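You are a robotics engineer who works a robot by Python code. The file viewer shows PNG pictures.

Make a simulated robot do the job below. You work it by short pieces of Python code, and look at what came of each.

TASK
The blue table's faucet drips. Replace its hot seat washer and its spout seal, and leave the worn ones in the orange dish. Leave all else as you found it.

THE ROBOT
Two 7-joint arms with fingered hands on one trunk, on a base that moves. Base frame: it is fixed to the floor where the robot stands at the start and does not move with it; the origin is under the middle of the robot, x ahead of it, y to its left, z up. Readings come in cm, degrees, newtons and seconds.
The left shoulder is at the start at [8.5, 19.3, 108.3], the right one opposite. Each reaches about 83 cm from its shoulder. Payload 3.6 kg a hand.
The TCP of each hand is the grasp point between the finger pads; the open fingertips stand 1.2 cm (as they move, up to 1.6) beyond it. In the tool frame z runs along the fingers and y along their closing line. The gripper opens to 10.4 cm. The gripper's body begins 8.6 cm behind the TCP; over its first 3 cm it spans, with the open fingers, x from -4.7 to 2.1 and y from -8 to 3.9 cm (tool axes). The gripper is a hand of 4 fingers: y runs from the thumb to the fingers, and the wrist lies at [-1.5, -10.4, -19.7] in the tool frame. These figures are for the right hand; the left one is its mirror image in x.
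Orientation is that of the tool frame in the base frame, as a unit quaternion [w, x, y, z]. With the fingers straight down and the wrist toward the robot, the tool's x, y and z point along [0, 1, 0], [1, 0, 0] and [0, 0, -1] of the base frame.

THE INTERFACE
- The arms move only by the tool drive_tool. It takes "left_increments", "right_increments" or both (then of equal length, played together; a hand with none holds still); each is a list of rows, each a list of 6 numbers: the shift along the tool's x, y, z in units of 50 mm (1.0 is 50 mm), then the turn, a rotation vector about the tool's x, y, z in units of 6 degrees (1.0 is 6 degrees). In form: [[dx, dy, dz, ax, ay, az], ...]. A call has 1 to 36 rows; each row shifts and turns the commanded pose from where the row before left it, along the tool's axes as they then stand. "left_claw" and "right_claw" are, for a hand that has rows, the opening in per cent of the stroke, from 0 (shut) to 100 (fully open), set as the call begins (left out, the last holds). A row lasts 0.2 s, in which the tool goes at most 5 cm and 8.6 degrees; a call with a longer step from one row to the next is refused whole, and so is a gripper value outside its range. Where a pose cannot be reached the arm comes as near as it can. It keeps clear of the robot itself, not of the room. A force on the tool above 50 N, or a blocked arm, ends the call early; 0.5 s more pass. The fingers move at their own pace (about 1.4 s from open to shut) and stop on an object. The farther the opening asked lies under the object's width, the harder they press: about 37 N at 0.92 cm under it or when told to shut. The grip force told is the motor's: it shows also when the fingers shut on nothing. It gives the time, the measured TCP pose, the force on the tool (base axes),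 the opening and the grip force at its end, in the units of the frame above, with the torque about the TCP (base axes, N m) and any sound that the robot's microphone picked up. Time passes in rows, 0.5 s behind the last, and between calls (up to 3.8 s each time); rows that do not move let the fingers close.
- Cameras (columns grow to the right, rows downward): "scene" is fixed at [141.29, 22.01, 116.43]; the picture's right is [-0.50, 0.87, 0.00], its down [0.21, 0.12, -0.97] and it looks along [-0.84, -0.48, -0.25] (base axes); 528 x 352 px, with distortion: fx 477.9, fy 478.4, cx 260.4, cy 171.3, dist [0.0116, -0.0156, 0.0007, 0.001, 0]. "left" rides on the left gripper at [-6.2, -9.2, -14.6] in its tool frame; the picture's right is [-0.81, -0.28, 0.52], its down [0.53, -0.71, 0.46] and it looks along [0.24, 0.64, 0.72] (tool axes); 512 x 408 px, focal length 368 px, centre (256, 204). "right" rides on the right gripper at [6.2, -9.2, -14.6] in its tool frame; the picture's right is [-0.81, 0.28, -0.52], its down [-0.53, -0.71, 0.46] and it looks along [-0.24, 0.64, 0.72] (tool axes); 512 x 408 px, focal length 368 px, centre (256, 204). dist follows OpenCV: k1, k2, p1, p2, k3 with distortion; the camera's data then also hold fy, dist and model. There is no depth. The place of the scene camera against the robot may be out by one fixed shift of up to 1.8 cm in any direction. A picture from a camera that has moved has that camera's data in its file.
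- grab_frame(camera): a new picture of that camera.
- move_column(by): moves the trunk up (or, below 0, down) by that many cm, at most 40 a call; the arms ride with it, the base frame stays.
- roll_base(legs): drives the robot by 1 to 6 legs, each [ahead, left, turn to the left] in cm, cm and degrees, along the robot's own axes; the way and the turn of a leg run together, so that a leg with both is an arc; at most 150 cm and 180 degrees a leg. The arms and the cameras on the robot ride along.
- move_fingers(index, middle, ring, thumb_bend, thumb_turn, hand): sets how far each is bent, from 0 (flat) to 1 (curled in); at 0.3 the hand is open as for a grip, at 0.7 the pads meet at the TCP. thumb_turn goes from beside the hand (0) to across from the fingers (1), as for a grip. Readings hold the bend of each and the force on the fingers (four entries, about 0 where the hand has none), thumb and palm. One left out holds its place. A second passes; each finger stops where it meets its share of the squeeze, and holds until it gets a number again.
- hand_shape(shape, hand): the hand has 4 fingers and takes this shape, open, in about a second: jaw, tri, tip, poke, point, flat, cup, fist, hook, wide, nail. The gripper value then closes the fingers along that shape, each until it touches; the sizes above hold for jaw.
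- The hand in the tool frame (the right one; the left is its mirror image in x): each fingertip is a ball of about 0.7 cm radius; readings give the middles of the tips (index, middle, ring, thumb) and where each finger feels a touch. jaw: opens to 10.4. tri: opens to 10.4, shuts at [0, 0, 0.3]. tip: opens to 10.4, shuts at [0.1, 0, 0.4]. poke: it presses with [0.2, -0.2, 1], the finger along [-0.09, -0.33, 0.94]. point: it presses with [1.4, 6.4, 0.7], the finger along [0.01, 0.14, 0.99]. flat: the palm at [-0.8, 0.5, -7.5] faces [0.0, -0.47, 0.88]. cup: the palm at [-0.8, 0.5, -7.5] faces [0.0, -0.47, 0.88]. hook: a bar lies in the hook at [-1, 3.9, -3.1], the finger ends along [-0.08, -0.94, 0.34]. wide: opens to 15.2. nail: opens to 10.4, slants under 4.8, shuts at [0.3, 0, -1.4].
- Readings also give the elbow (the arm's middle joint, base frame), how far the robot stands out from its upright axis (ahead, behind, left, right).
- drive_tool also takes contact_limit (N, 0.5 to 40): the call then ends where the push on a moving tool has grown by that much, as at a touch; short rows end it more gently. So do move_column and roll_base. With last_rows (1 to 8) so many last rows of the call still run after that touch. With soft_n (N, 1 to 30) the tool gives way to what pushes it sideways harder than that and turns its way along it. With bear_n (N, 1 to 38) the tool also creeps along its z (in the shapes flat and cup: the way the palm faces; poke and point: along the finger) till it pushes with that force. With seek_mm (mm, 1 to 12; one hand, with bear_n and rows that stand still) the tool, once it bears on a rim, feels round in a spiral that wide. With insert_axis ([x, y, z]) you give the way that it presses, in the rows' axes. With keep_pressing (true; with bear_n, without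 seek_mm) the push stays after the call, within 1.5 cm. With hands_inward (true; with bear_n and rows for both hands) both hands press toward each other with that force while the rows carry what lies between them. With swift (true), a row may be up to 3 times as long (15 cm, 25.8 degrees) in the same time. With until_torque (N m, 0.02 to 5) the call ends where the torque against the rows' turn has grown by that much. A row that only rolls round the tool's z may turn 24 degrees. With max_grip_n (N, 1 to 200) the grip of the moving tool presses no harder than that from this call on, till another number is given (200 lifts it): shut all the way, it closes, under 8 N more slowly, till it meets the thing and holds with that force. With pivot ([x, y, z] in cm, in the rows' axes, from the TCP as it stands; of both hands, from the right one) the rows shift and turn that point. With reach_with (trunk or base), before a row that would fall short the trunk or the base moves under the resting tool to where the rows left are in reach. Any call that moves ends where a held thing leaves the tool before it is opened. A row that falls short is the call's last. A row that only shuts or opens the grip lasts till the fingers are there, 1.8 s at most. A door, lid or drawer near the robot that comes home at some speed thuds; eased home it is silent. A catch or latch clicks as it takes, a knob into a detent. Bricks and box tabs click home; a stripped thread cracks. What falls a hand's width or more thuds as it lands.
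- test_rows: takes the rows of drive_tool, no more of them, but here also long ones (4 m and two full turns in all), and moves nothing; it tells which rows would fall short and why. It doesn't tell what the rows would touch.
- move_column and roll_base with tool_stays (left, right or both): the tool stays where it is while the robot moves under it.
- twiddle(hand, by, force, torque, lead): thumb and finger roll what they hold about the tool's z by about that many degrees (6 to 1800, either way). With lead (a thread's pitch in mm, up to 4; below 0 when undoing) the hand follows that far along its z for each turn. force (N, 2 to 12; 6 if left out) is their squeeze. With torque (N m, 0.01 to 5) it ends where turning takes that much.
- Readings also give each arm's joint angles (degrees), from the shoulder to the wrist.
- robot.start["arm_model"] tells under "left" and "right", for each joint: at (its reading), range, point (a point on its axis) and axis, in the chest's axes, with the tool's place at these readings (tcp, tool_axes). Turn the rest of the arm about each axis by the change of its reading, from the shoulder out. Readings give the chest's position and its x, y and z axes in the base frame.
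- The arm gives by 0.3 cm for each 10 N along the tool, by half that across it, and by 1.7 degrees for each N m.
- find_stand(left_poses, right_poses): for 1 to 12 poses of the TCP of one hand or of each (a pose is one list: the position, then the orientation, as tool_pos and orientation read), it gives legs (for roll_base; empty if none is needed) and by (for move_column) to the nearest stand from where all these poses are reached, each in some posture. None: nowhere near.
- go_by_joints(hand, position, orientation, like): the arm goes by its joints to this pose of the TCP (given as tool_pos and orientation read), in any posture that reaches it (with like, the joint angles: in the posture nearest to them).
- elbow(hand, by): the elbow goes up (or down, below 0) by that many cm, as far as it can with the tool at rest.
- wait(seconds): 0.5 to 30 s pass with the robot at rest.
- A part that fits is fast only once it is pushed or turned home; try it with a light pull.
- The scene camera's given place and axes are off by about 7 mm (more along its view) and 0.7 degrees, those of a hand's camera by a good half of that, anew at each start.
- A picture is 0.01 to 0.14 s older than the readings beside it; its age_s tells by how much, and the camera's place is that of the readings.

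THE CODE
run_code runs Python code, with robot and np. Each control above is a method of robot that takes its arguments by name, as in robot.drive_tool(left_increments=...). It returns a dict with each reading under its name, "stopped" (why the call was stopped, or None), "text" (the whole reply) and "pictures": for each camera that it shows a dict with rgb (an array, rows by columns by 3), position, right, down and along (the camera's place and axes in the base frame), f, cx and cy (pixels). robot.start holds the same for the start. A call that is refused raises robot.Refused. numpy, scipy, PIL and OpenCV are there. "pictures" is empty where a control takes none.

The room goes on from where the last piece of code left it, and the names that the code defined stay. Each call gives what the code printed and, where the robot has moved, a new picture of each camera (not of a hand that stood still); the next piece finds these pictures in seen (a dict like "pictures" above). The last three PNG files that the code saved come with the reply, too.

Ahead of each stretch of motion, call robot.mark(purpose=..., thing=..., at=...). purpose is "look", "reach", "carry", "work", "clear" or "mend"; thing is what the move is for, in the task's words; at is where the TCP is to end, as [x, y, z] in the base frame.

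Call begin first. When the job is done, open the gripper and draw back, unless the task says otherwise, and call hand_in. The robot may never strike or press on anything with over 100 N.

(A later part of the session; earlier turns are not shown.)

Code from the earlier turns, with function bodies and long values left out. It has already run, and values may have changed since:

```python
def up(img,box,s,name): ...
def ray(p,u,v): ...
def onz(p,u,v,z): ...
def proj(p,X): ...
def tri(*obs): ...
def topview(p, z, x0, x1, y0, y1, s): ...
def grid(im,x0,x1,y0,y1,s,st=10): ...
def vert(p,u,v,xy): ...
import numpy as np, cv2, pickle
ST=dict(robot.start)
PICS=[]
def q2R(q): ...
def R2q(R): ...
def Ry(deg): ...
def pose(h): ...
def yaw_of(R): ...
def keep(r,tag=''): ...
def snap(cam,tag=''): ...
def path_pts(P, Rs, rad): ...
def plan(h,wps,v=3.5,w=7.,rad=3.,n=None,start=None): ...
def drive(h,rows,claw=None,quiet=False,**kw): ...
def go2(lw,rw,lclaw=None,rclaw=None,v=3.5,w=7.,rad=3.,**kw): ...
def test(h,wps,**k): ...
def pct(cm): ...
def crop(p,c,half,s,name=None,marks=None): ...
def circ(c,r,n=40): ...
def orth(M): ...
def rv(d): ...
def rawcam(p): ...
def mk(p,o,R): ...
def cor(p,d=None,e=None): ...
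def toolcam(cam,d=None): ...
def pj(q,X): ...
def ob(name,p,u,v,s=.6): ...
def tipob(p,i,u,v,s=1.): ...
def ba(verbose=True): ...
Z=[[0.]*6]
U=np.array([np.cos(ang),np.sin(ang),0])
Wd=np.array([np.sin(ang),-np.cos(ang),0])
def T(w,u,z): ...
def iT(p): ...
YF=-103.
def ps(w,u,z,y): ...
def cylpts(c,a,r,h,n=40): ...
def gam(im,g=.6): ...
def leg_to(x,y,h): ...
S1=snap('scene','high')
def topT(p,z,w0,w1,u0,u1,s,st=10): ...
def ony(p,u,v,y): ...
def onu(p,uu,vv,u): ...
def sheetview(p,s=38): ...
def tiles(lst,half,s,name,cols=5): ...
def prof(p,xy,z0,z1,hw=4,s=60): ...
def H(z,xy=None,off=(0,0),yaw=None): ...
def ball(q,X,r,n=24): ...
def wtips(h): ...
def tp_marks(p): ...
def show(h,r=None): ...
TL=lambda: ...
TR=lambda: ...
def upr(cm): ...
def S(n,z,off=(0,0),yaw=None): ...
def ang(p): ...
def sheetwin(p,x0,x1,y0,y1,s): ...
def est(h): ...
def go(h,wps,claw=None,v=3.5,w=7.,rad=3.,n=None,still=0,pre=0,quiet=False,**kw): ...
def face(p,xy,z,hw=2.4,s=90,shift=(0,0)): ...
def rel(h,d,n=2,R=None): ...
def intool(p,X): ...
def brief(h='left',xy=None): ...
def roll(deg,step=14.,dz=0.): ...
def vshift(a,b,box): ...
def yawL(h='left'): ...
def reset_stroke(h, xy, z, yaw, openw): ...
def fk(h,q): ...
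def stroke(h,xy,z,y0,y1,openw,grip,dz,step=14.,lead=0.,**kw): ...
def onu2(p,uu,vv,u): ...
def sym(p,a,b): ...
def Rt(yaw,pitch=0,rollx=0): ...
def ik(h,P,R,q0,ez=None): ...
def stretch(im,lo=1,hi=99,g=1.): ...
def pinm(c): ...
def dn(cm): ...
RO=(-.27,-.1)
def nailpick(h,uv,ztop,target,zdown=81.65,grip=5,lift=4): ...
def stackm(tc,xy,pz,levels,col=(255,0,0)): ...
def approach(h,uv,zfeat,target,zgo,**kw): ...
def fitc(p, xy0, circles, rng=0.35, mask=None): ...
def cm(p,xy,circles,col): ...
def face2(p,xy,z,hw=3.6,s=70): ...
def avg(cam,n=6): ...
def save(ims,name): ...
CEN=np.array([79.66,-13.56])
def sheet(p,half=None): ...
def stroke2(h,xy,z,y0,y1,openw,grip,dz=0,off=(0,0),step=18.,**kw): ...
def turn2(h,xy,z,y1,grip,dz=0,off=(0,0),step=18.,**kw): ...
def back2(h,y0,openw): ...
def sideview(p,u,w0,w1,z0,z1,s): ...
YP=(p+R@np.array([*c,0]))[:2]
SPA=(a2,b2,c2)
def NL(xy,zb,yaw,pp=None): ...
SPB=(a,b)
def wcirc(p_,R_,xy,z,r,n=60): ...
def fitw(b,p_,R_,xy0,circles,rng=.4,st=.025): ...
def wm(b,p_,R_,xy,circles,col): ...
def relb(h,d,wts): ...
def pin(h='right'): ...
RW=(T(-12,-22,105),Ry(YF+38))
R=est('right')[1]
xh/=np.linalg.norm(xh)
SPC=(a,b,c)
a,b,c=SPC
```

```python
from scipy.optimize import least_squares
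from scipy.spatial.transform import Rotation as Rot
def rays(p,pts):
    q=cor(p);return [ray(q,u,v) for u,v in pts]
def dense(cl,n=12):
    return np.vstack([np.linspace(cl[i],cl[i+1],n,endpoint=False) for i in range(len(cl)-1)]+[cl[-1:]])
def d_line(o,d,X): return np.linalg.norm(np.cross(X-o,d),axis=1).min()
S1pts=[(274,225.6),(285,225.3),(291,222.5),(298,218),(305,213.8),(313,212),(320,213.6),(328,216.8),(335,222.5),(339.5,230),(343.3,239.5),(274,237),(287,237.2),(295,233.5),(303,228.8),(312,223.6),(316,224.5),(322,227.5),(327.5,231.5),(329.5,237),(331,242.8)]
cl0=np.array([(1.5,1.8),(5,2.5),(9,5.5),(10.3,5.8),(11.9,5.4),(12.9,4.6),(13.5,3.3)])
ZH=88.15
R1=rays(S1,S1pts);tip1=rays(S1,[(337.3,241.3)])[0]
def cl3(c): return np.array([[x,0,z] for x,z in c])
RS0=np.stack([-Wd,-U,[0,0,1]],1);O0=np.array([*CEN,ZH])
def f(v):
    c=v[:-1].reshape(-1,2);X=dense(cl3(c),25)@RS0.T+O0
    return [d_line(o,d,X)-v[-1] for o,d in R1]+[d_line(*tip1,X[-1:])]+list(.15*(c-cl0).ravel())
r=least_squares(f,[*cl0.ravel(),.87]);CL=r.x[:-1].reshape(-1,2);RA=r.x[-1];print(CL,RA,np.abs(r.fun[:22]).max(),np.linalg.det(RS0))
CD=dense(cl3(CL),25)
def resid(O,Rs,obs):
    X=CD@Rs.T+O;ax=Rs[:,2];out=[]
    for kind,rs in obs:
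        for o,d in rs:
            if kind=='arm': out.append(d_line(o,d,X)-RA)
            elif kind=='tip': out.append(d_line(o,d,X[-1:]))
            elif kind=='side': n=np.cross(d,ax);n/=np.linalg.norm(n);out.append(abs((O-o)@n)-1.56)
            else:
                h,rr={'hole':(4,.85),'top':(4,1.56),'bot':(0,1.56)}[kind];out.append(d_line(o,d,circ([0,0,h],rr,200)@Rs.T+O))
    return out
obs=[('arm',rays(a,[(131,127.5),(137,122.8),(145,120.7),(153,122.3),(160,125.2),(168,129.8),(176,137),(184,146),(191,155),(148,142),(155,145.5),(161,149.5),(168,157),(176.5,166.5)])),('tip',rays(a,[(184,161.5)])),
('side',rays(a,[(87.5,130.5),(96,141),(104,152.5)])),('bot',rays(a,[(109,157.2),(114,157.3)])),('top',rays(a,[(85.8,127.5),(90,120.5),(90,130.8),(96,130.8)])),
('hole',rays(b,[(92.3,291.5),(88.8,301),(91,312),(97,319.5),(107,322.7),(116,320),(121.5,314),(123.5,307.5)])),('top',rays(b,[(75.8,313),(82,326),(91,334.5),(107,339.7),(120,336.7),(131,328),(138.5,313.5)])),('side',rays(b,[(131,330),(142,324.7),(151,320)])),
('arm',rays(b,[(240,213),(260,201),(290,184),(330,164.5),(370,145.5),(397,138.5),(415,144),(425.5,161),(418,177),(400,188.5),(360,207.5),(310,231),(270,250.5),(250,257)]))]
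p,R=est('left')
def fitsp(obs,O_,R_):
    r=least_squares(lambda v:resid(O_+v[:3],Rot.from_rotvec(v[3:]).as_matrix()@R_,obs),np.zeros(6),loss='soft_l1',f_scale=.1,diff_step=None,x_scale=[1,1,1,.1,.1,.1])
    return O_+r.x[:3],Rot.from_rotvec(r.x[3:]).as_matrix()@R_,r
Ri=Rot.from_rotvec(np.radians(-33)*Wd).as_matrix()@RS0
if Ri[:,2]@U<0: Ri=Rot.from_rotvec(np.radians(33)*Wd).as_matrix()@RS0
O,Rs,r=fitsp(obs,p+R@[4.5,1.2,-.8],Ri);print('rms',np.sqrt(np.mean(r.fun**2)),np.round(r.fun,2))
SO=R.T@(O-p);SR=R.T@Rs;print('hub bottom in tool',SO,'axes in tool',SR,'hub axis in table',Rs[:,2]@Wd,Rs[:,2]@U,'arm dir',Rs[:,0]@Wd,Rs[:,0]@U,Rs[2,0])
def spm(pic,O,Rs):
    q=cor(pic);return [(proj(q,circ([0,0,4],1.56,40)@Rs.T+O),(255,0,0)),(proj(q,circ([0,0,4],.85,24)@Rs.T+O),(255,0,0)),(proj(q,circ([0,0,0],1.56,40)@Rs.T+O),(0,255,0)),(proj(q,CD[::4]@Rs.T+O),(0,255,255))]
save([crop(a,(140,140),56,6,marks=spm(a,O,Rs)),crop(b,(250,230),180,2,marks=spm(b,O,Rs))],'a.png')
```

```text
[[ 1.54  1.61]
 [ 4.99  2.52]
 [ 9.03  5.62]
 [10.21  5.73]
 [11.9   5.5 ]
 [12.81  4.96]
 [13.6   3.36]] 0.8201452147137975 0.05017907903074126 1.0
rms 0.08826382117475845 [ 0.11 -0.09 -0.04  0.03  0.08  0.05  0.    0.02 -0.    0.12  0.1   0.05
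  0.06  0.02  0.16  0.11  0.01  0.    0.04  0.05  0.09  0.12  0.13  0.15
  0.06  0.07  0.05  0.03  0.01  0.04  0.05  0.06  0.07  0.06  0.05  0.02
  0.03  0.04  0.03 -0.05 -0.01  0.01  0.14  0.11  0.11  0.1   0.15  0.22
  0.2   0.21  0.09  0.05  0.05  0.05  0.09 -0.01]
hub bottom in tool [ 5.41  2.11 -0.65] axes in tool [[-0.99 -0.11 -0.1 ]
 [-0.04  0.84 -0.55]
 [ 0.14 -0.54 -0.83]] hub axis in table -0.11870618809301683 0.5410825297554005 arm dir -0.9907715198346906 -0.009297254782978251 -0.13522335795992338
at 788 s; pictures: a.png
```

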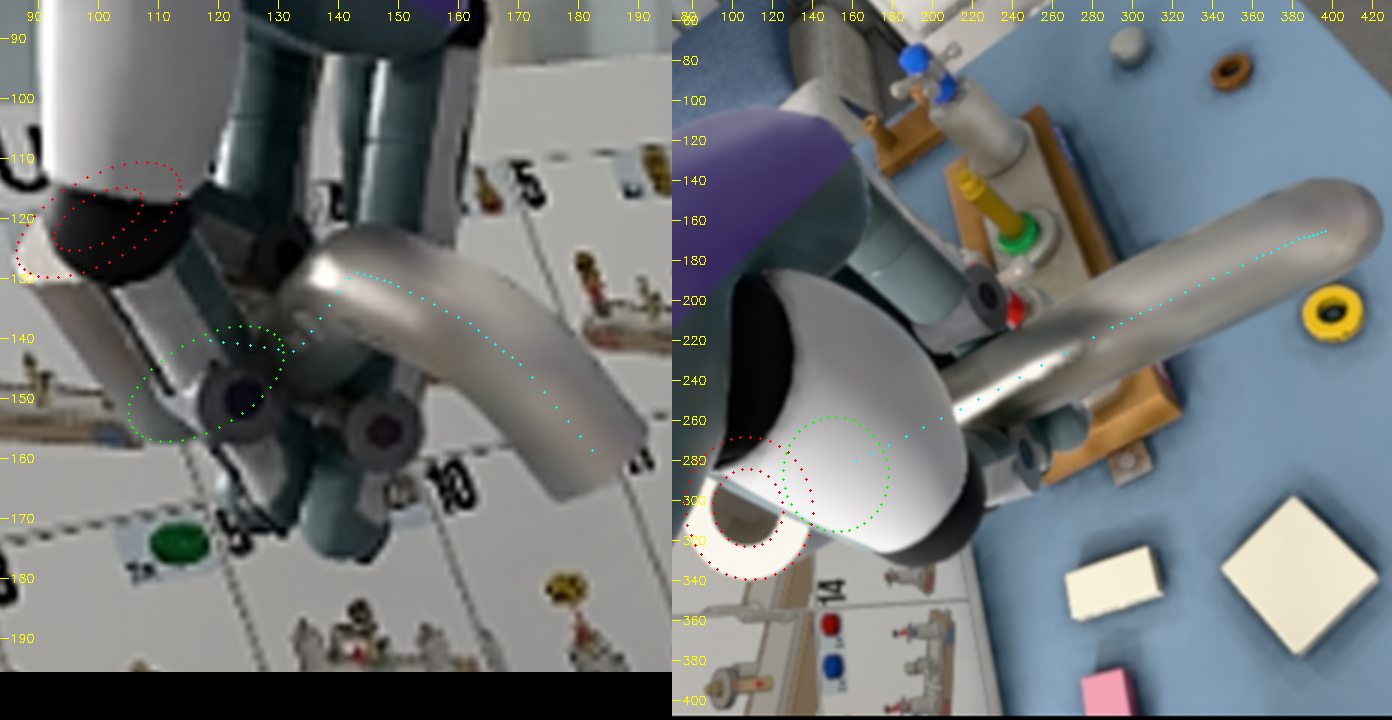

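```python
def SPP(xy,z,Rw=None):
    Rh=(RS0 if Rw is None else Rw)@SR.T;return (np.array([xy[0],xy[1],z])-Rh@SO,Rh)
wp=[SPP(T(0,12,0),104),SPP(CEN,103),SPP(CEN,95.4)]
print(iT(wp[-1][0]))
test('left',wp+[SPP(CEN,88.1)])
```

```text
[-5.55  1.52 96.54]
every row is in reach
left fingertips at the last pose, as now bent (base frame): [[82.5, -7.4, 88.6], [82.3, -9.4, 88.8], [78.9, -11.1, 94.6], [82.3, -8.4, 89.2]]
at 788 s; pictures: scene
```

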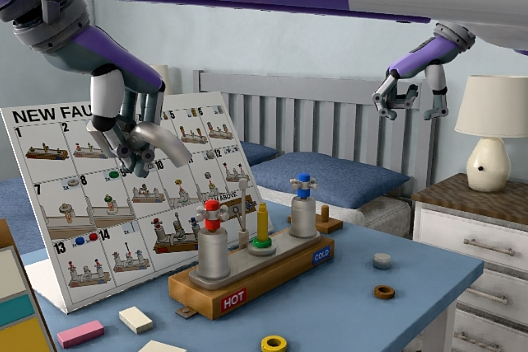

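```python
robot.mark(purpose='carry',thing='spout',at=[float(x) for x in SPP(CEN,88.15)[0]])
go('left',wp,rad=3,v=2.6,w=5,still=1)
a=avg('scene',8);b=avg('left',4);c=avg('right',8);p,R=est('left');O=p+R@SO;Rs=R@SR;print(O,ST['left_elbow'])
save([prof(a,CEN,91,102,4,70),prof(c,CEN,91,102,4,70)],'a.png')
save([crop(a,(290,195),60,6,marks=spm(a,O,Rs)),crop(c,(150,70),90,4,marks=spm(c,O,Rs))],'b.png')
```

```text
[left] t=791.5 pos [82.42 -8.54 96.5 ] T [-5.55  1.54 96.5 ] yaw 272.5 tilt [32.   0.5] F [0.4, -0.5, -3.0] Tq [-0.05, -0.01, -0.02] gap 0.0 grip 29.5
    tips [[-1.03, 0.44, 0.49], [1.0, 0.11, 0.14], [2.52, -0.44, -6.65], [0.12, 0.09, -0.04]] ff [20.1, 0.0, 0.2, 0.0, 18.0, 0.1] q [116.3, -3.9, -95.4, 58.4, 100.0, -84.8, -23.3]
     left_touch: [[-0.86, 0.93, -2.31], -, -, [-0.03, -0.66, -2.22]]
[ 79.67 -13.61  95.37] [106.65, -0.85, 120.51]
at 792 s; pictures: scene, left, a.png, b.png
```

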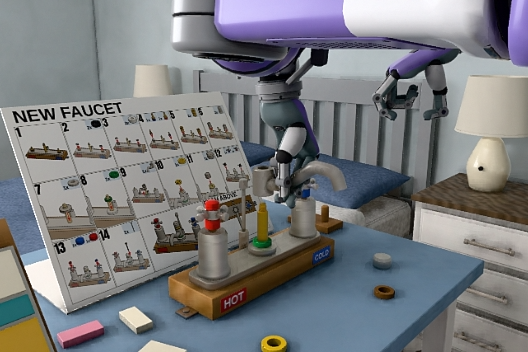

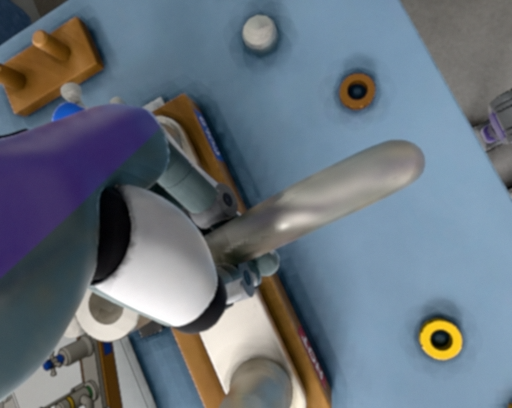

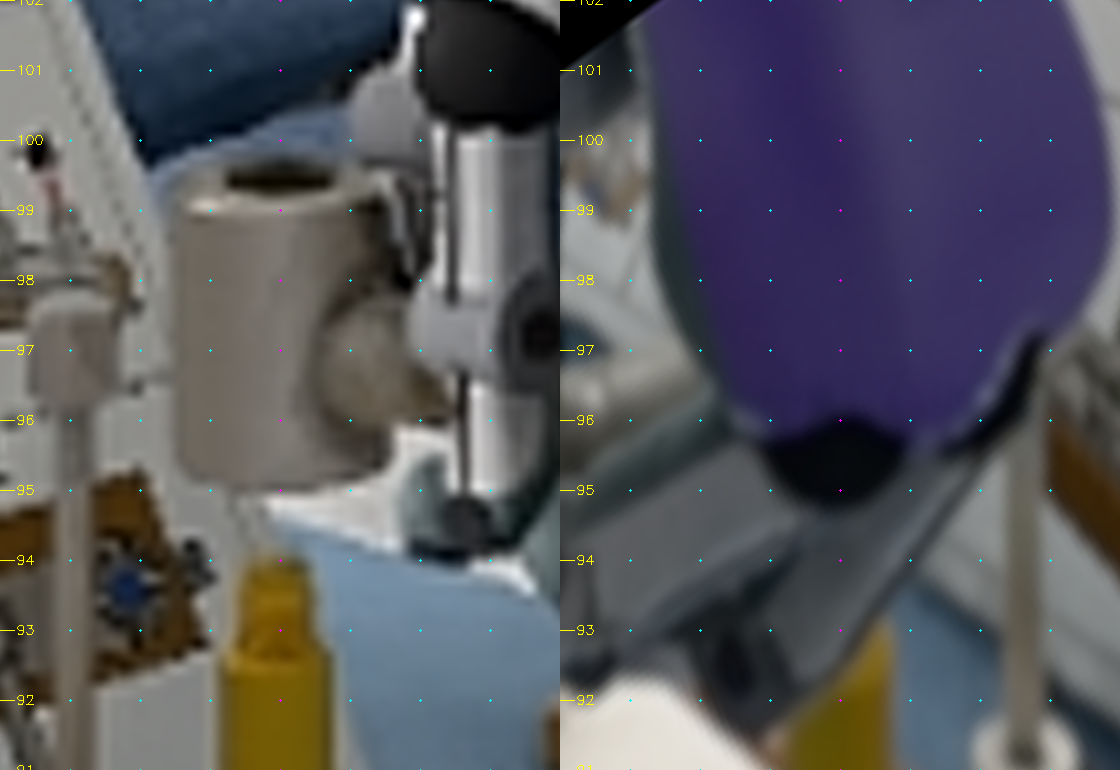

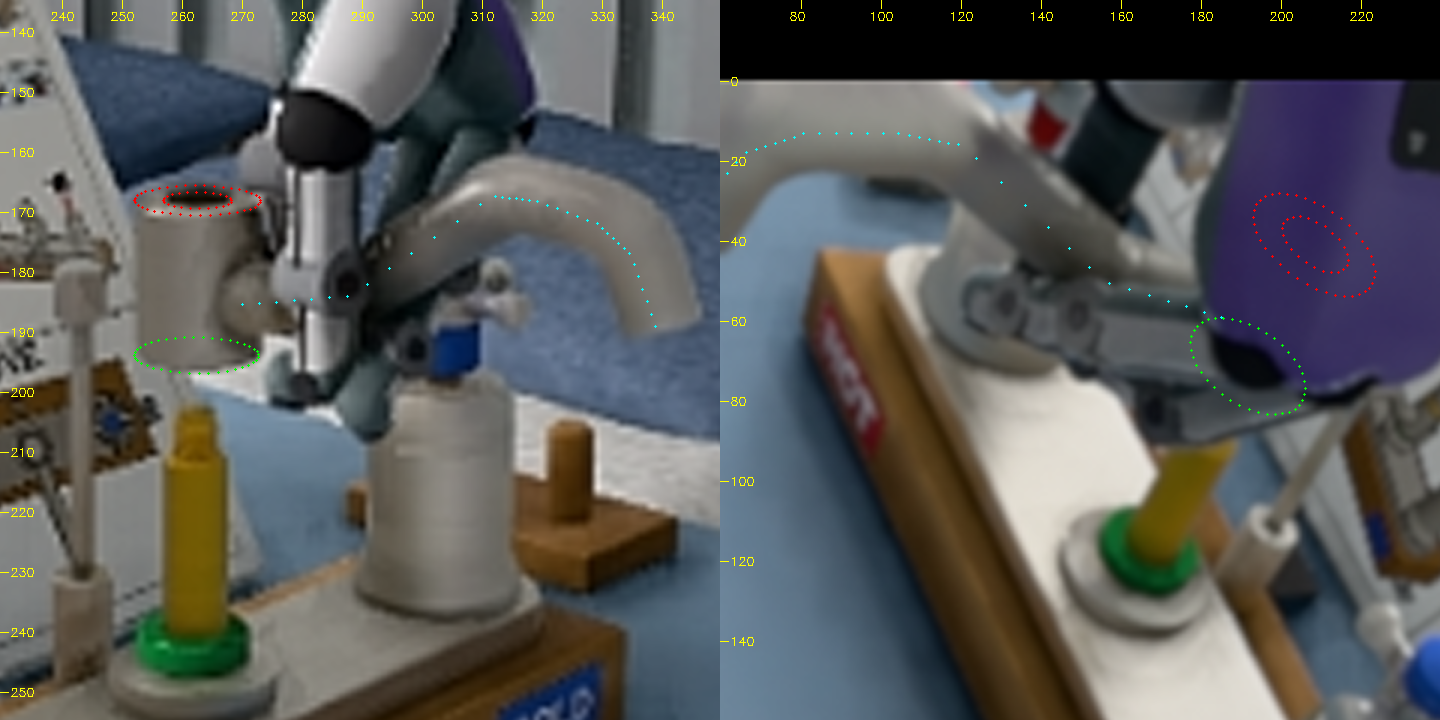

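```python
save([crop(a,(298,185),52,10)],'a.png');save([crop(b,(112,308),42,8,marks=spm(b,O,Rs)),crop(b,(330,195),105,4,marks=spm(b,O,Rs))],'b.png');save([crop(c,(110,65),65,8)],'c.png')
```

```text
at 792 s; pictures: a.png, b.png, c.png
```

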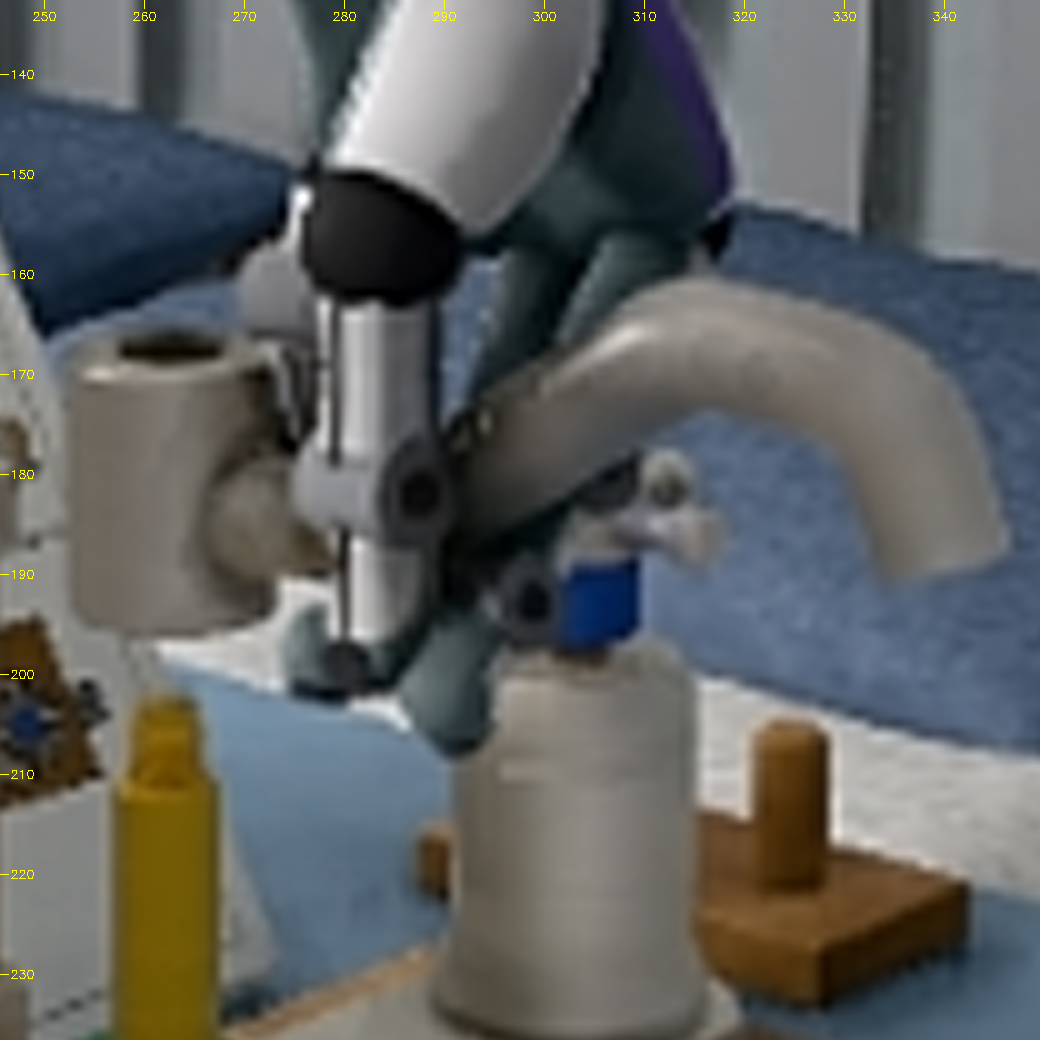

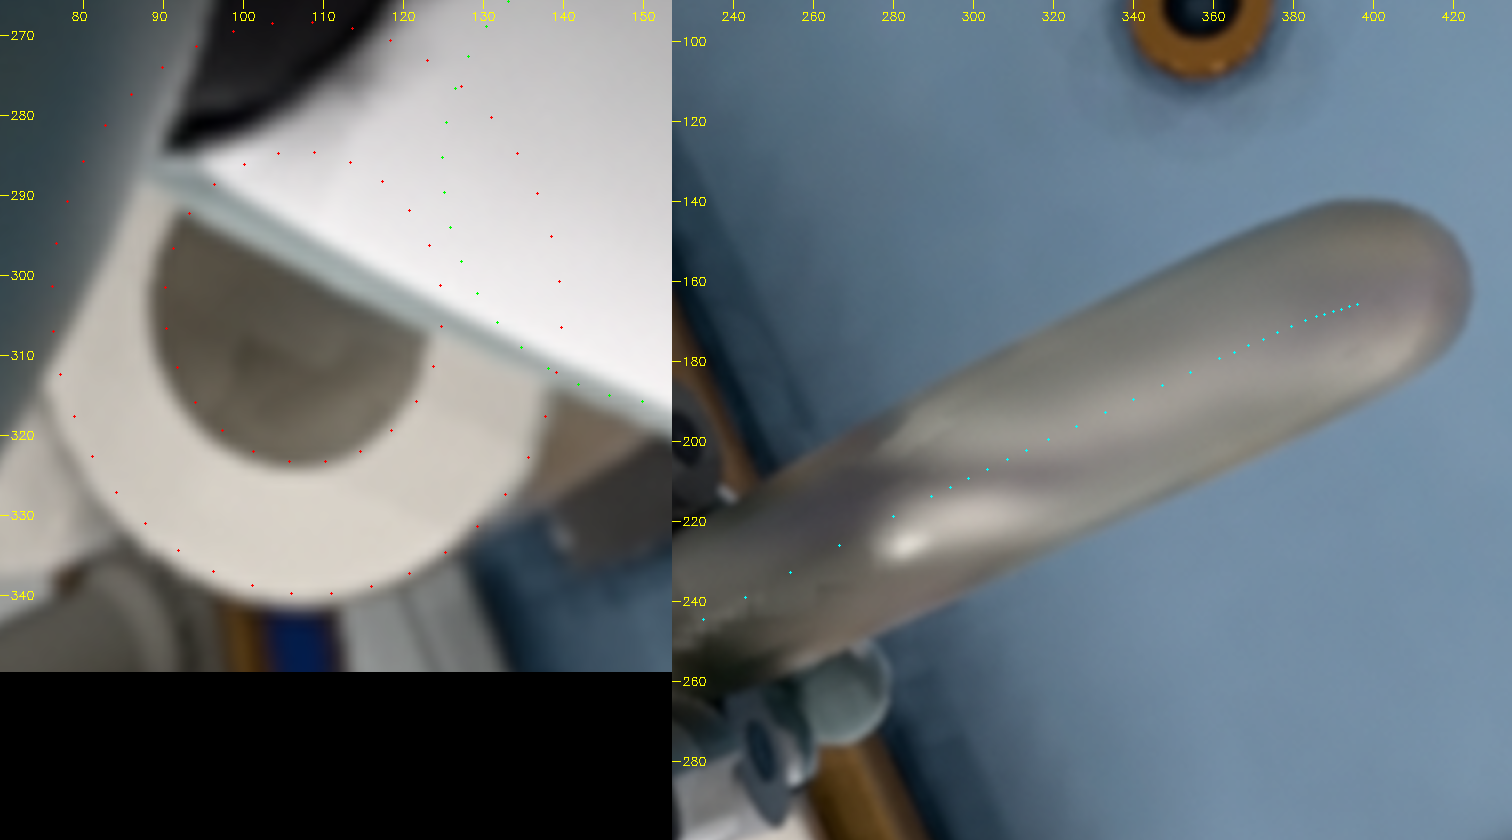

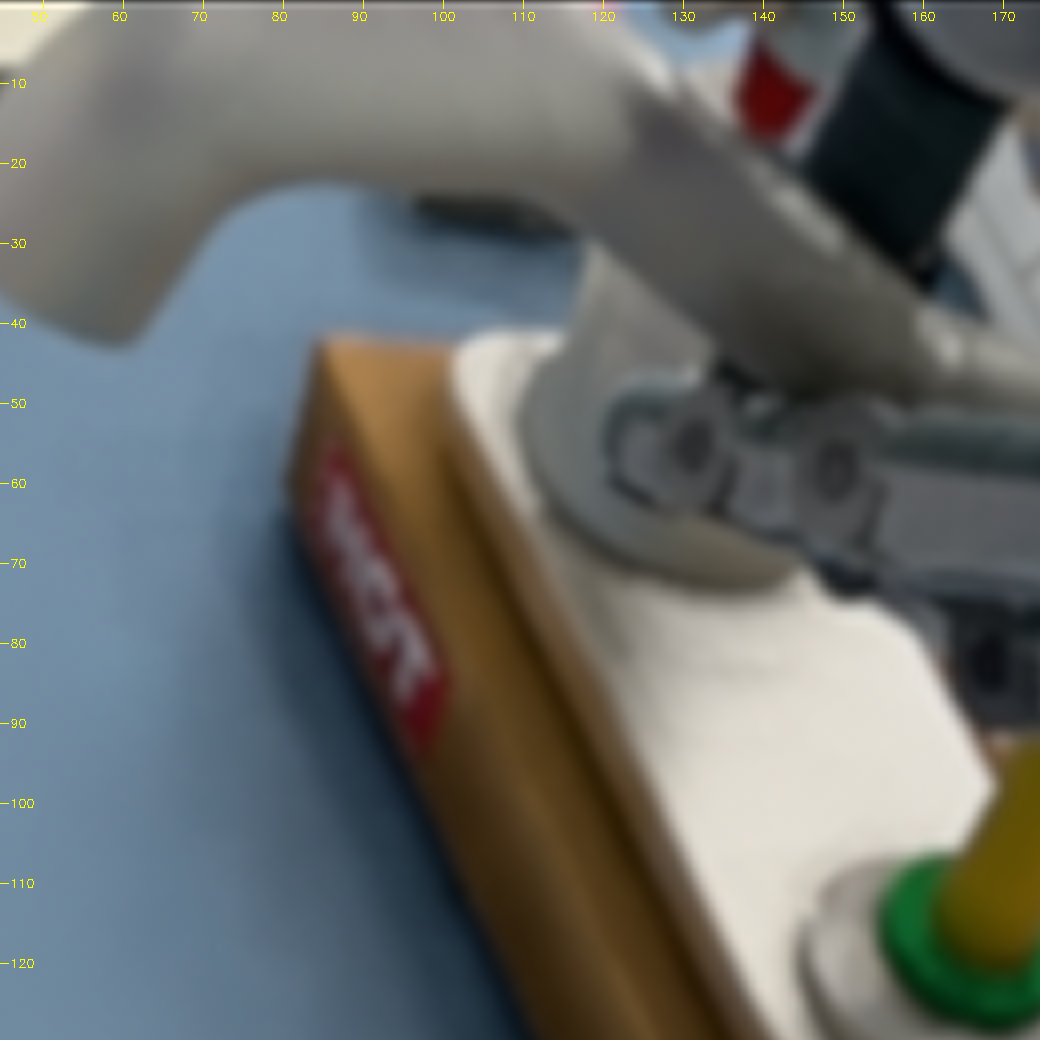

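```python
oa=[('side',rays(a,[(252.3,172),(252.6,182),(253,191),(273.2,192)])),('top',rays(a,[(262,165.0),(262,170.4)])),('hole',rays(a,[(257.2,167.3),(267.9,167.3)])),('bot',rays(a,[(262,196.2),(268,195.3),(256,195.2)])),
('arm',rays(a,[(301,168),(308,162.8),(316,160.3),(325,161.6),(333,165),(339,171),(343.5,179),(346,186),(301,183),(309,177.5),(316,173.6),(323,175),(328,178.7),(331,184),(333,189)]))]
ob=[('hole',rays(b,[(91.7,292),(88.2,303),(90.3,313),(96,320.7),(106.5,324.5),(116,321.3),(121.5,314.5),(123.3,308)])),('top',rays(b,[(75.3,314),(81,327),(91,336.5),(107,341.3),(120,338),(131,329.5),(138.3,314.5)])),('side',rays(b,[(132,330.5),(142,325.3),(151,320.3)])),
('arm',rays(b,[(250,208),(280,191.5),(320,171),(360,151),(397,139.5),(415,145),(425,162),(418,178),(400,189),(360,209),(310,233),(275,249)]))]
oc=[('arm',rays(c,[(64,39),(70,30),(77,24),(86,22.3),(100,23.7),(112,25.5),(122,32),(133,41.5),(125,6),(140,18),(150,27),(160,36.5),(172,41)]))]
for nm,obs in (('a+b',oa+ob),('all',oa+ob+oc),('a+c',oa+oc)):
    O2,Rs2,r=fitsp(obs,O,Rs);print(nm,'rms %.3f'%np.sqrt(np.mean(r.fun**2)),'bottom',iT(O2)-iT([*CEN,0]),'top',iT(O2+4*Rs2[:,2])-iT([*CEN,0]),'tilt w,u',np.degrees([Rs2[:,2]@Wd,Rs2[:,2]@U]),'arm yaw',np.degrees(-Rs2[:,0]@U))
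save([prof(c,CEN,85,96,4,60)],'a.png')
```

```text
a+b rms 0.070 bottom [-0.06 -0.02 95.55] top [-0.09  0.02 99.55] tilt w,u [-0.56  0.61] arm yaw 0.08856949256073522
all rms 0.080 bottom [-0.06 -0.01 95.56] top [-0.1   0.02 99.56] tilt w,u [-0.51  0.44] arm yaw -0.026228909784366924
a+c rms 0.088 bottom [-0.14  0.1  95.56] top [-0.19  0.15 99.56] tilt w,u [-0.63  0.8 ] arm yaw 0.4154186149750812
at 792 s; pictures: a.png
```

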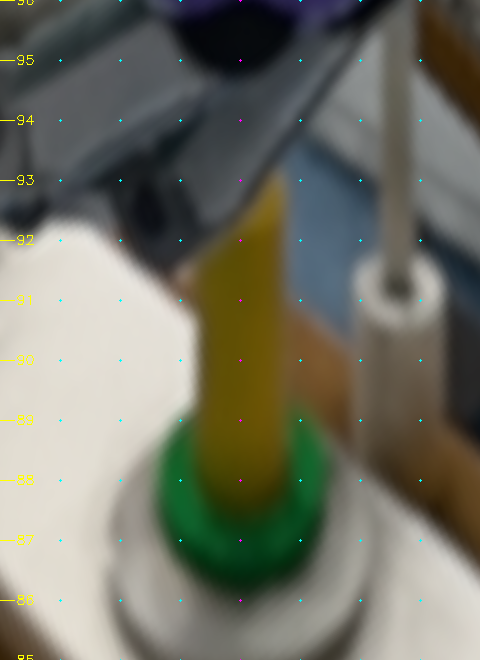

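```python
O2,Rs2,r=fitsp(oa+ob+oc,O,Rs);p,R=est('left');SO=R.T@(O2-p);SR=R.T@Rs2
def hub():
    p,R=est('left');return iT(p+R@SO)-iT([*CEN,0])
drive('left',relb('left',.09*Wd+.04*U+[0,0,-.4],[1])+relb('left',[0,0,-3.2],[2,2,1.5,1.5,1.5,1.5,1.2,1,1,1,1,1]),contact_limit=3.5,quiet=True);print(hub(),ST['stopped'],ST['left_contact_force'],ST['left_touch'],ST['left_finger forces'])
a=avg('scene',4);b=snap('left','spout on post')
save([prof(a,CEN,87,100,4,60),crop(b,(112,308),42,6)],'a.png')
```

```text
[-0.    0.02 92.  ] None [-0.3, -0.5, -2.1] [[-0.75, 0.98, -2.3], None, None, [-0.05, -0.61, -2.24]] [16.9, 0.0, 0.1, 0.0, 14.6, 0.0]
at 795 s; pictures: scene, left, a.png
```

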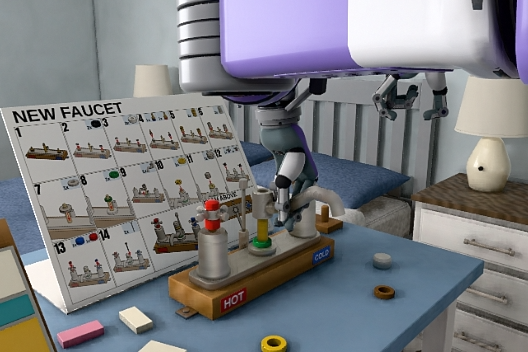

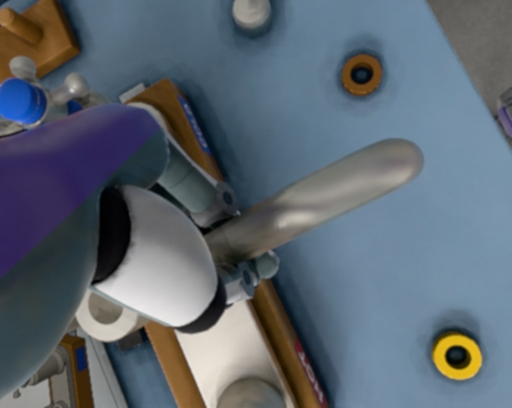

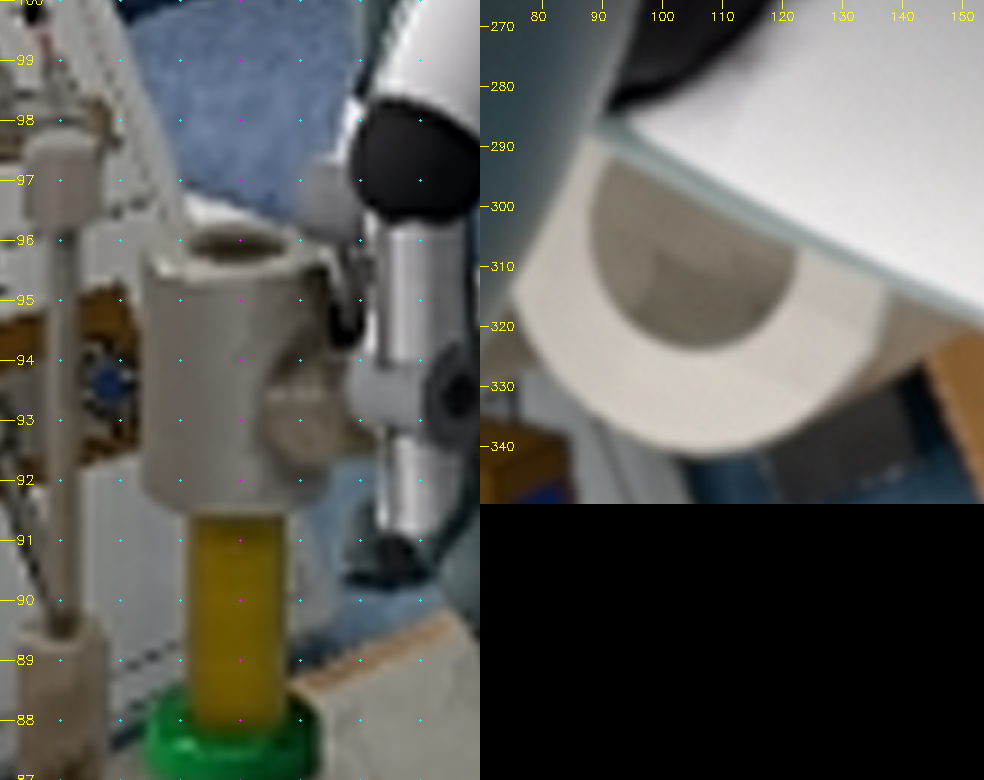

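```python
drive('left',relb('left',[0,0,-3.2],[.6,1,1,1,1,.7])+relb('left',[0,0,-1.05],[1]*7),contact_limit=5,quiet=True);print(hub(),ST['stopped'],ST['left_contact_force'],ST['left_touch'],ST['left_finger forces'])
a=avg('scene',4);b=snap('left','spout seated');c=snap('right','spout seated')
save([prof(a,CEN,85,97,4,55),prof(S1,CEN,85,97,4,55),crop(c,(190,110),80,4)],'a.png')
```

```text
[-0.06 -0.07 88.01] stopped in row 13 (left hand): the force on the tool changed by as much as was asked; the commanded pose now lies on the row's line, as far along as the tool got [0.6, 0.7, -1.7] [[-0.97, 0.95, -2.4], None, [2.92, 1.24, -3.01], [-0.03, -0.51, -2.13]] [12.9, 0.1, 1.0, 0.0, 12.5, 0.0]
at 798 s; pictures: scene, left, a.png
```

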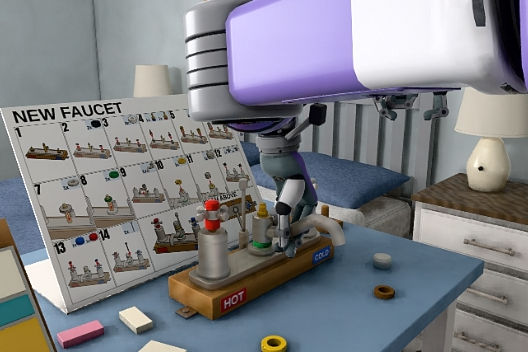

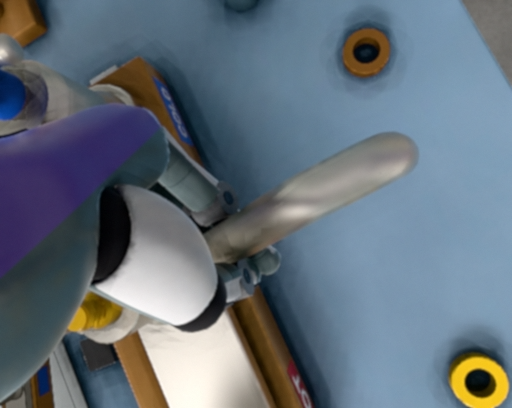

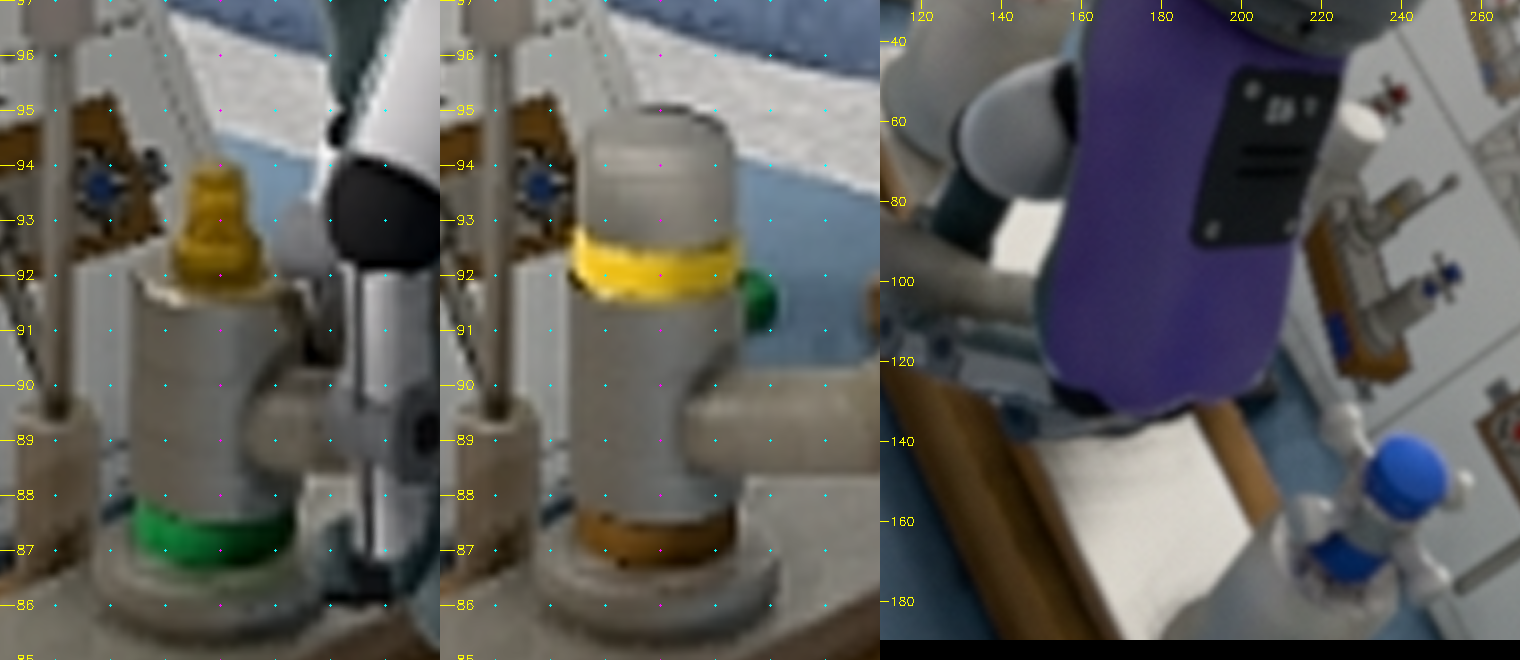

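```python
robot.mark(purpose='clear',thing='spout',at=[float(x) for x in T(-7,2,99)])
drive('left',Z*2+[upr(.2),upr(.4)],claw=pct(4.6),quiet=True);show('left')
a=snap('scene','spout released');b=snap('left','spout released')
save([crop(a,(298,222),50,6),crop(b,(256,240),100,3)],'a.png')
```

```text
[left] t=800.5 pos [82.09 -8.61 89.49] T [-5.41  1.23 89.49] yaw 272.4 tilt [31.8  0.4] F [0.4, 0.5, 0.7] Tq [0.03, 0.02, 0.02] gap 4.7 grip 0.1
    tips [[-0.92, 2.96, 0.33], [0.98, 2.99, 0.31], [2.53, -0.73, -5.42], [-0.01, -3.11, 0.19]] ff [0.1, 0.1, 0.3, 0.0, 0.1, 0.1] q [107.0, -5.6, -94.1, 54.1, 91.5, -81.6, -25.5]
at 800 s; pictures: scene, left, a.png
```

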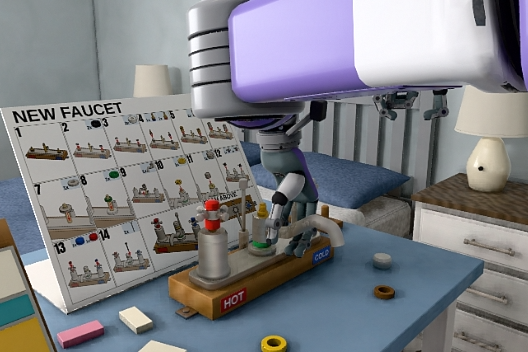

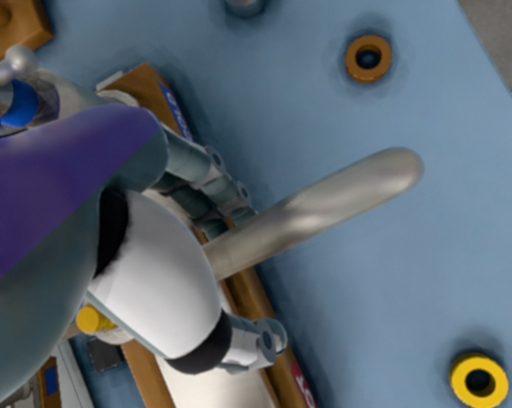

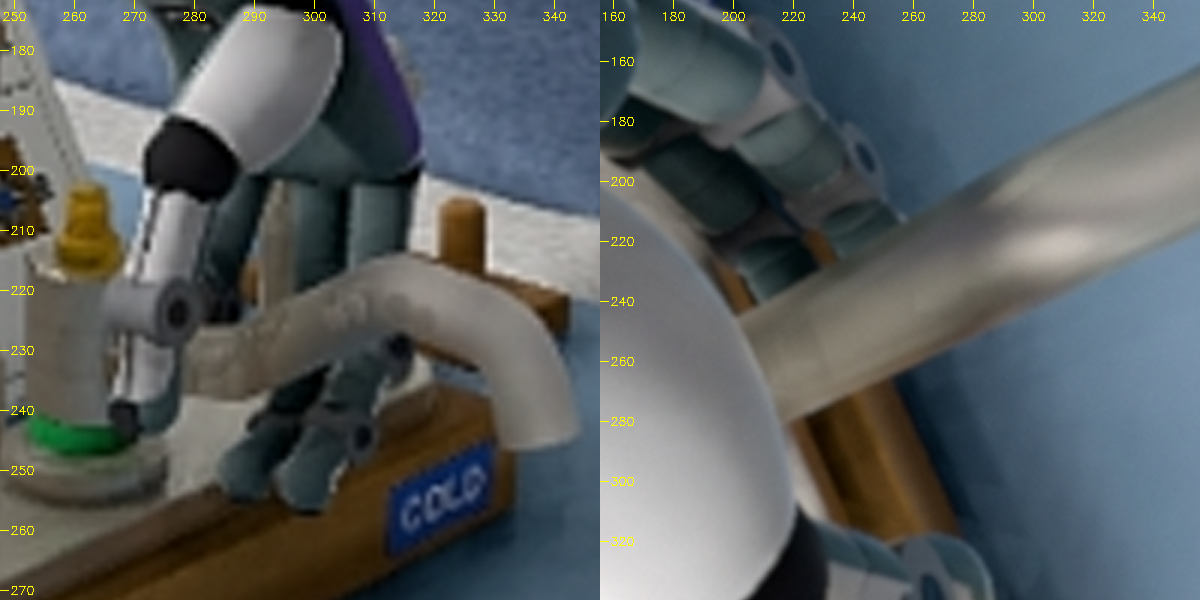

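```python
p,R=est('left')
wp=[(p-1.1*R[:,2],R),(T(-5.3,0,93.3),Ry(YF-88)),(T(-5.5,.3,99),Ry(YF-85))]
wp2=[(T(-11,9,99.5),Ry(YF-45)),H(92,YP,RO,YF-15)]
go('left',wp+wp2,rad=1.5,v=2.5,w=6)
robot.mark(purpose='reach',thing='yellow ring',at=[*map(float,YP),81.3])
keep(robot.hand_shape(shape='nail',hand='left'))
go('left',[H(85.5,YP,RO,YF-10)],claw=pct(4.1),v=1.6,still=1)
b=snap('left','above yellow');p,R=est('left');cc=[(p[2]-82.85,1.5,0,360),(p[2]-82.85,.83,0,360)];c=fitc(b,RO,cc,rng=.5);print(c,p)
save([crop(b,(280,290),55,5,marks=cm(b,c,cc,(0,0,255)))],'a.png')
```

```text
[left] t=805.3 pos [95.35 -3.39 92.01] T [-13.48  12.98  92.01] yaw -14.8 tilt [-0.2  0.3] F [0.4, 0.6, 0.1] Tq [-0.03, 0.01, -0.01] gap 4.7 grip 0.0
    tips [[-0.92, 2.96, 0.33], [0.98, 2.99, 0.31], [2.48, -0.68, -5.56], [-0.01, -3.11, 0.19]] ff [0.0, 0.1, 0.0, 0.0, 0.0, 0.0] q [96.3, 39.9, -88.5, 132.9, 36.0, -83.5, 78.1]
[left] t=808.1 pos [95.54 -3.32 85.27] T [-13.59  13.15  85.27] yaw -9.8 tilt [0.2 0.1] F [0.4, 0.2, 0.3] Tq [0.01, 0.0, 0.02] gap 4.09 grip 0.0
    tips [[-0.13, 2.87, -1.34], [0.92, -0.36, -4.74], [2.48, -0.68, -5.56], [-0.03, -2.77, -1.51]] ff [0.0, 0.1, 0.0, 0.1, 0.0, 0.1] q [88.4, 37.7, -93.7, 127.7, 24.2, -82.2, 83.7]
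[-0.29 -0.07] [95.59 -3.21 85.33]
at 808 s; pictures: scene, left, a.png
```

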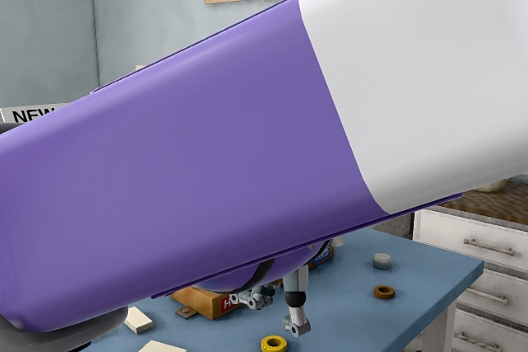

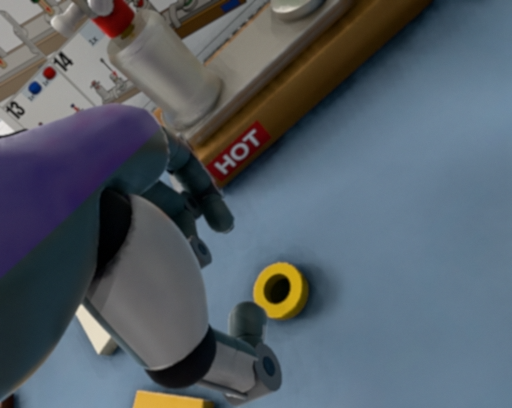

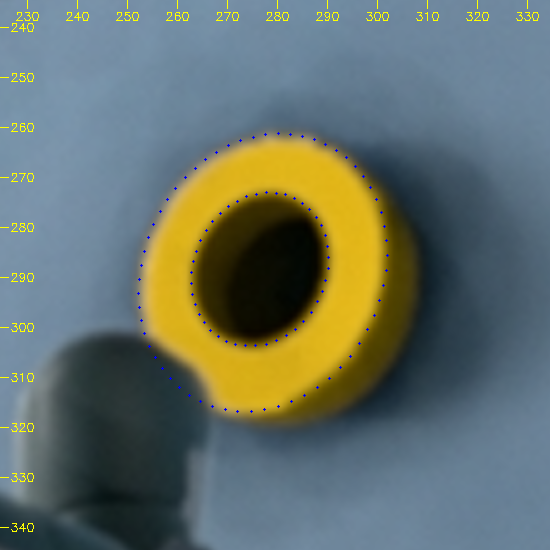

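```python
print(ST['left_elbow'],iT(ST['left_elbow']))
uv=proj(toolcam('left'),[c[0],c[1],p[2]-82.85])
a,b,zc=nailpick('left',tuple(uv),82.85,(-.2,-.08),zdown=81.65,grip=6,lift=4);print('zc',zc)
cc=[(-1.58,1.5,0,360),(-1.58,.83,0,360)];cr=fitc(b,RO,cc,rng=.35);print('in hand',cr)
save([crop(a,(245,270),55,5),crop(b,(245,270),55,5,marks=cm(b,cr,cc,(0,0,255)))],'a.png')
YR=YF+50
wp=[H(96,YP,cr,YF-5),(T(-8,7,100),Ry(YF+25)),H(100,CEN,cr,YR),H(95.5,CEN,cr,YR)]
test('left',wp+[H(91.4,CEN,cr,YR)]);print(ST['left_elbow'],iT(ST['left_elbow']))
```

```text
[129.43, 1.68, 107.42] [-26.08  45.05 107.42]
seen at [-0.29 -0.08  2.48]
down z 81.29 [0.9, -0.8, 0.9]
[left] t=813.4 pos [95.49 -3.17 84.35] T [-13.72  13.07  84.35] yaw -9.8 tilt [0.2 0.1] F [1.2, -0.2, -0.6] Tq [-0.03, 0.01, -0.03] gap 2.35 grip 6.3
    tips [[-0.36, 1.94, -1.38], [0.8, -0.21, -5.94], [2.43, -0.56, -6.62], [-0.26, -2.14, -1.38]] ff [6.0, 0.0, 0.1, 0.0, 5.9, 0.0] q [87.0, 37.5, -94.2, 126.5, 22.5, -81.3, 83.7]
     left_touch: [[-0.24, 1.36, -1.37], -, -, [-0.22, -1.55, -1.39]]
zc 81.28901428644522
in hand [-0.29 -0.17]
every row is in reach
left fingertips at the last pose, as now bent (base frame): [[80.9, -15.1, 92.8], [80.6, -12.8, 97.4], [81.7, -11.5, 98.1], [78.6, -11.8, 93.0]]
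[129.5, 2.12, 107.3] [-26.53  45.02 107.3 ]
at 813 s; pictures: scene, left, a.png
```

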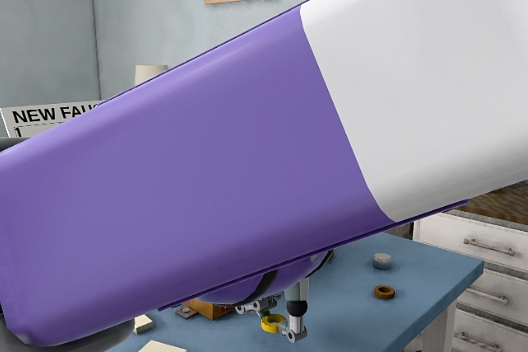

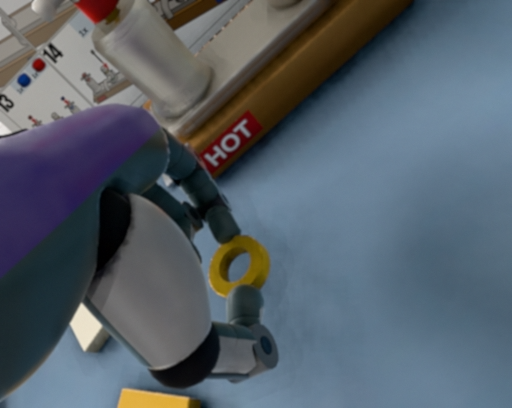

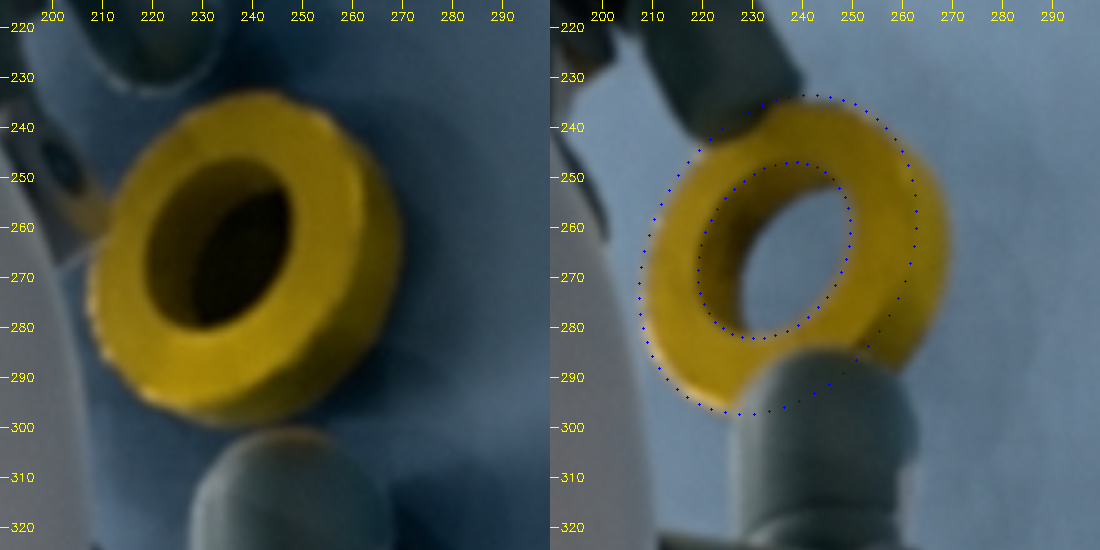

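```python
robot.mark(purpose='carry',thing='yellow ring',at=[*map(float,CEN),91.4])
wp[-1]=H(94.2,CEN,cr,YR)
go('left',wp,rad=3,still=1)
b=avg('left',4);a=snap('scene','yellow above');p,R=est('left');print(p,ST['left_elbow'],iT(ST['left_elbow']))
cr=fitc(b,cr,cc,rng=.15);sc=[(p[2]-92.15,1.56,-70,70),(p[2]-92.85,.78,-70,70)];cs=fitc(b,cr,sc,rng=.4);print('ring',cr,'hub',cs,'CEN in tool',(R.T@(np.array([*CEN,p[2]])-p))[:2])
save([prof(a,CEN,89,99,4,60),crop(b,(255,275),55,7,marks=cm(b,cr,cc,(0,0,255))+cm(b,cs,sc+[(p[2]-94,.55)],(0,255,255)))],'a.png')
```

```text
[left] t=816.6 pos [ 80.02 -13.34  94.41] T [-0.33  0.28 94.41] yaw 50.1 tilt [-0.1  0.1] F [-0.1, 0.0, 0.3] Tq [0.04, 0.0, 0.03] gap 2.35 grip 6.2
    tips [[-0.36, 1.94, -1.38], [0.8, -0.21, -5.94], [2.43, -0.56, -6.62], [-0.26, -2.14, -1.38]] ff [5.8, 0.0, 0.1, 0.0, 5.9, 0.1] q [109.2, -10.2, -93.6, 64.2, 54.4, -105.2, 120.8]
     left_touch: [[-0.27, 1.46, -1.32], -, -, [-0.18, -1.48, -1.32]]
[ 80.03 -13.33  94.35] [103.88, 0.4, 116.78] [-19.09  20.44 116.78]
ring [-0.32 -0.17] hub [-0.47 -0.15] CEN in tool [-0.43 -0.04]
at 817 s; pictures: scene, left, a.png
```

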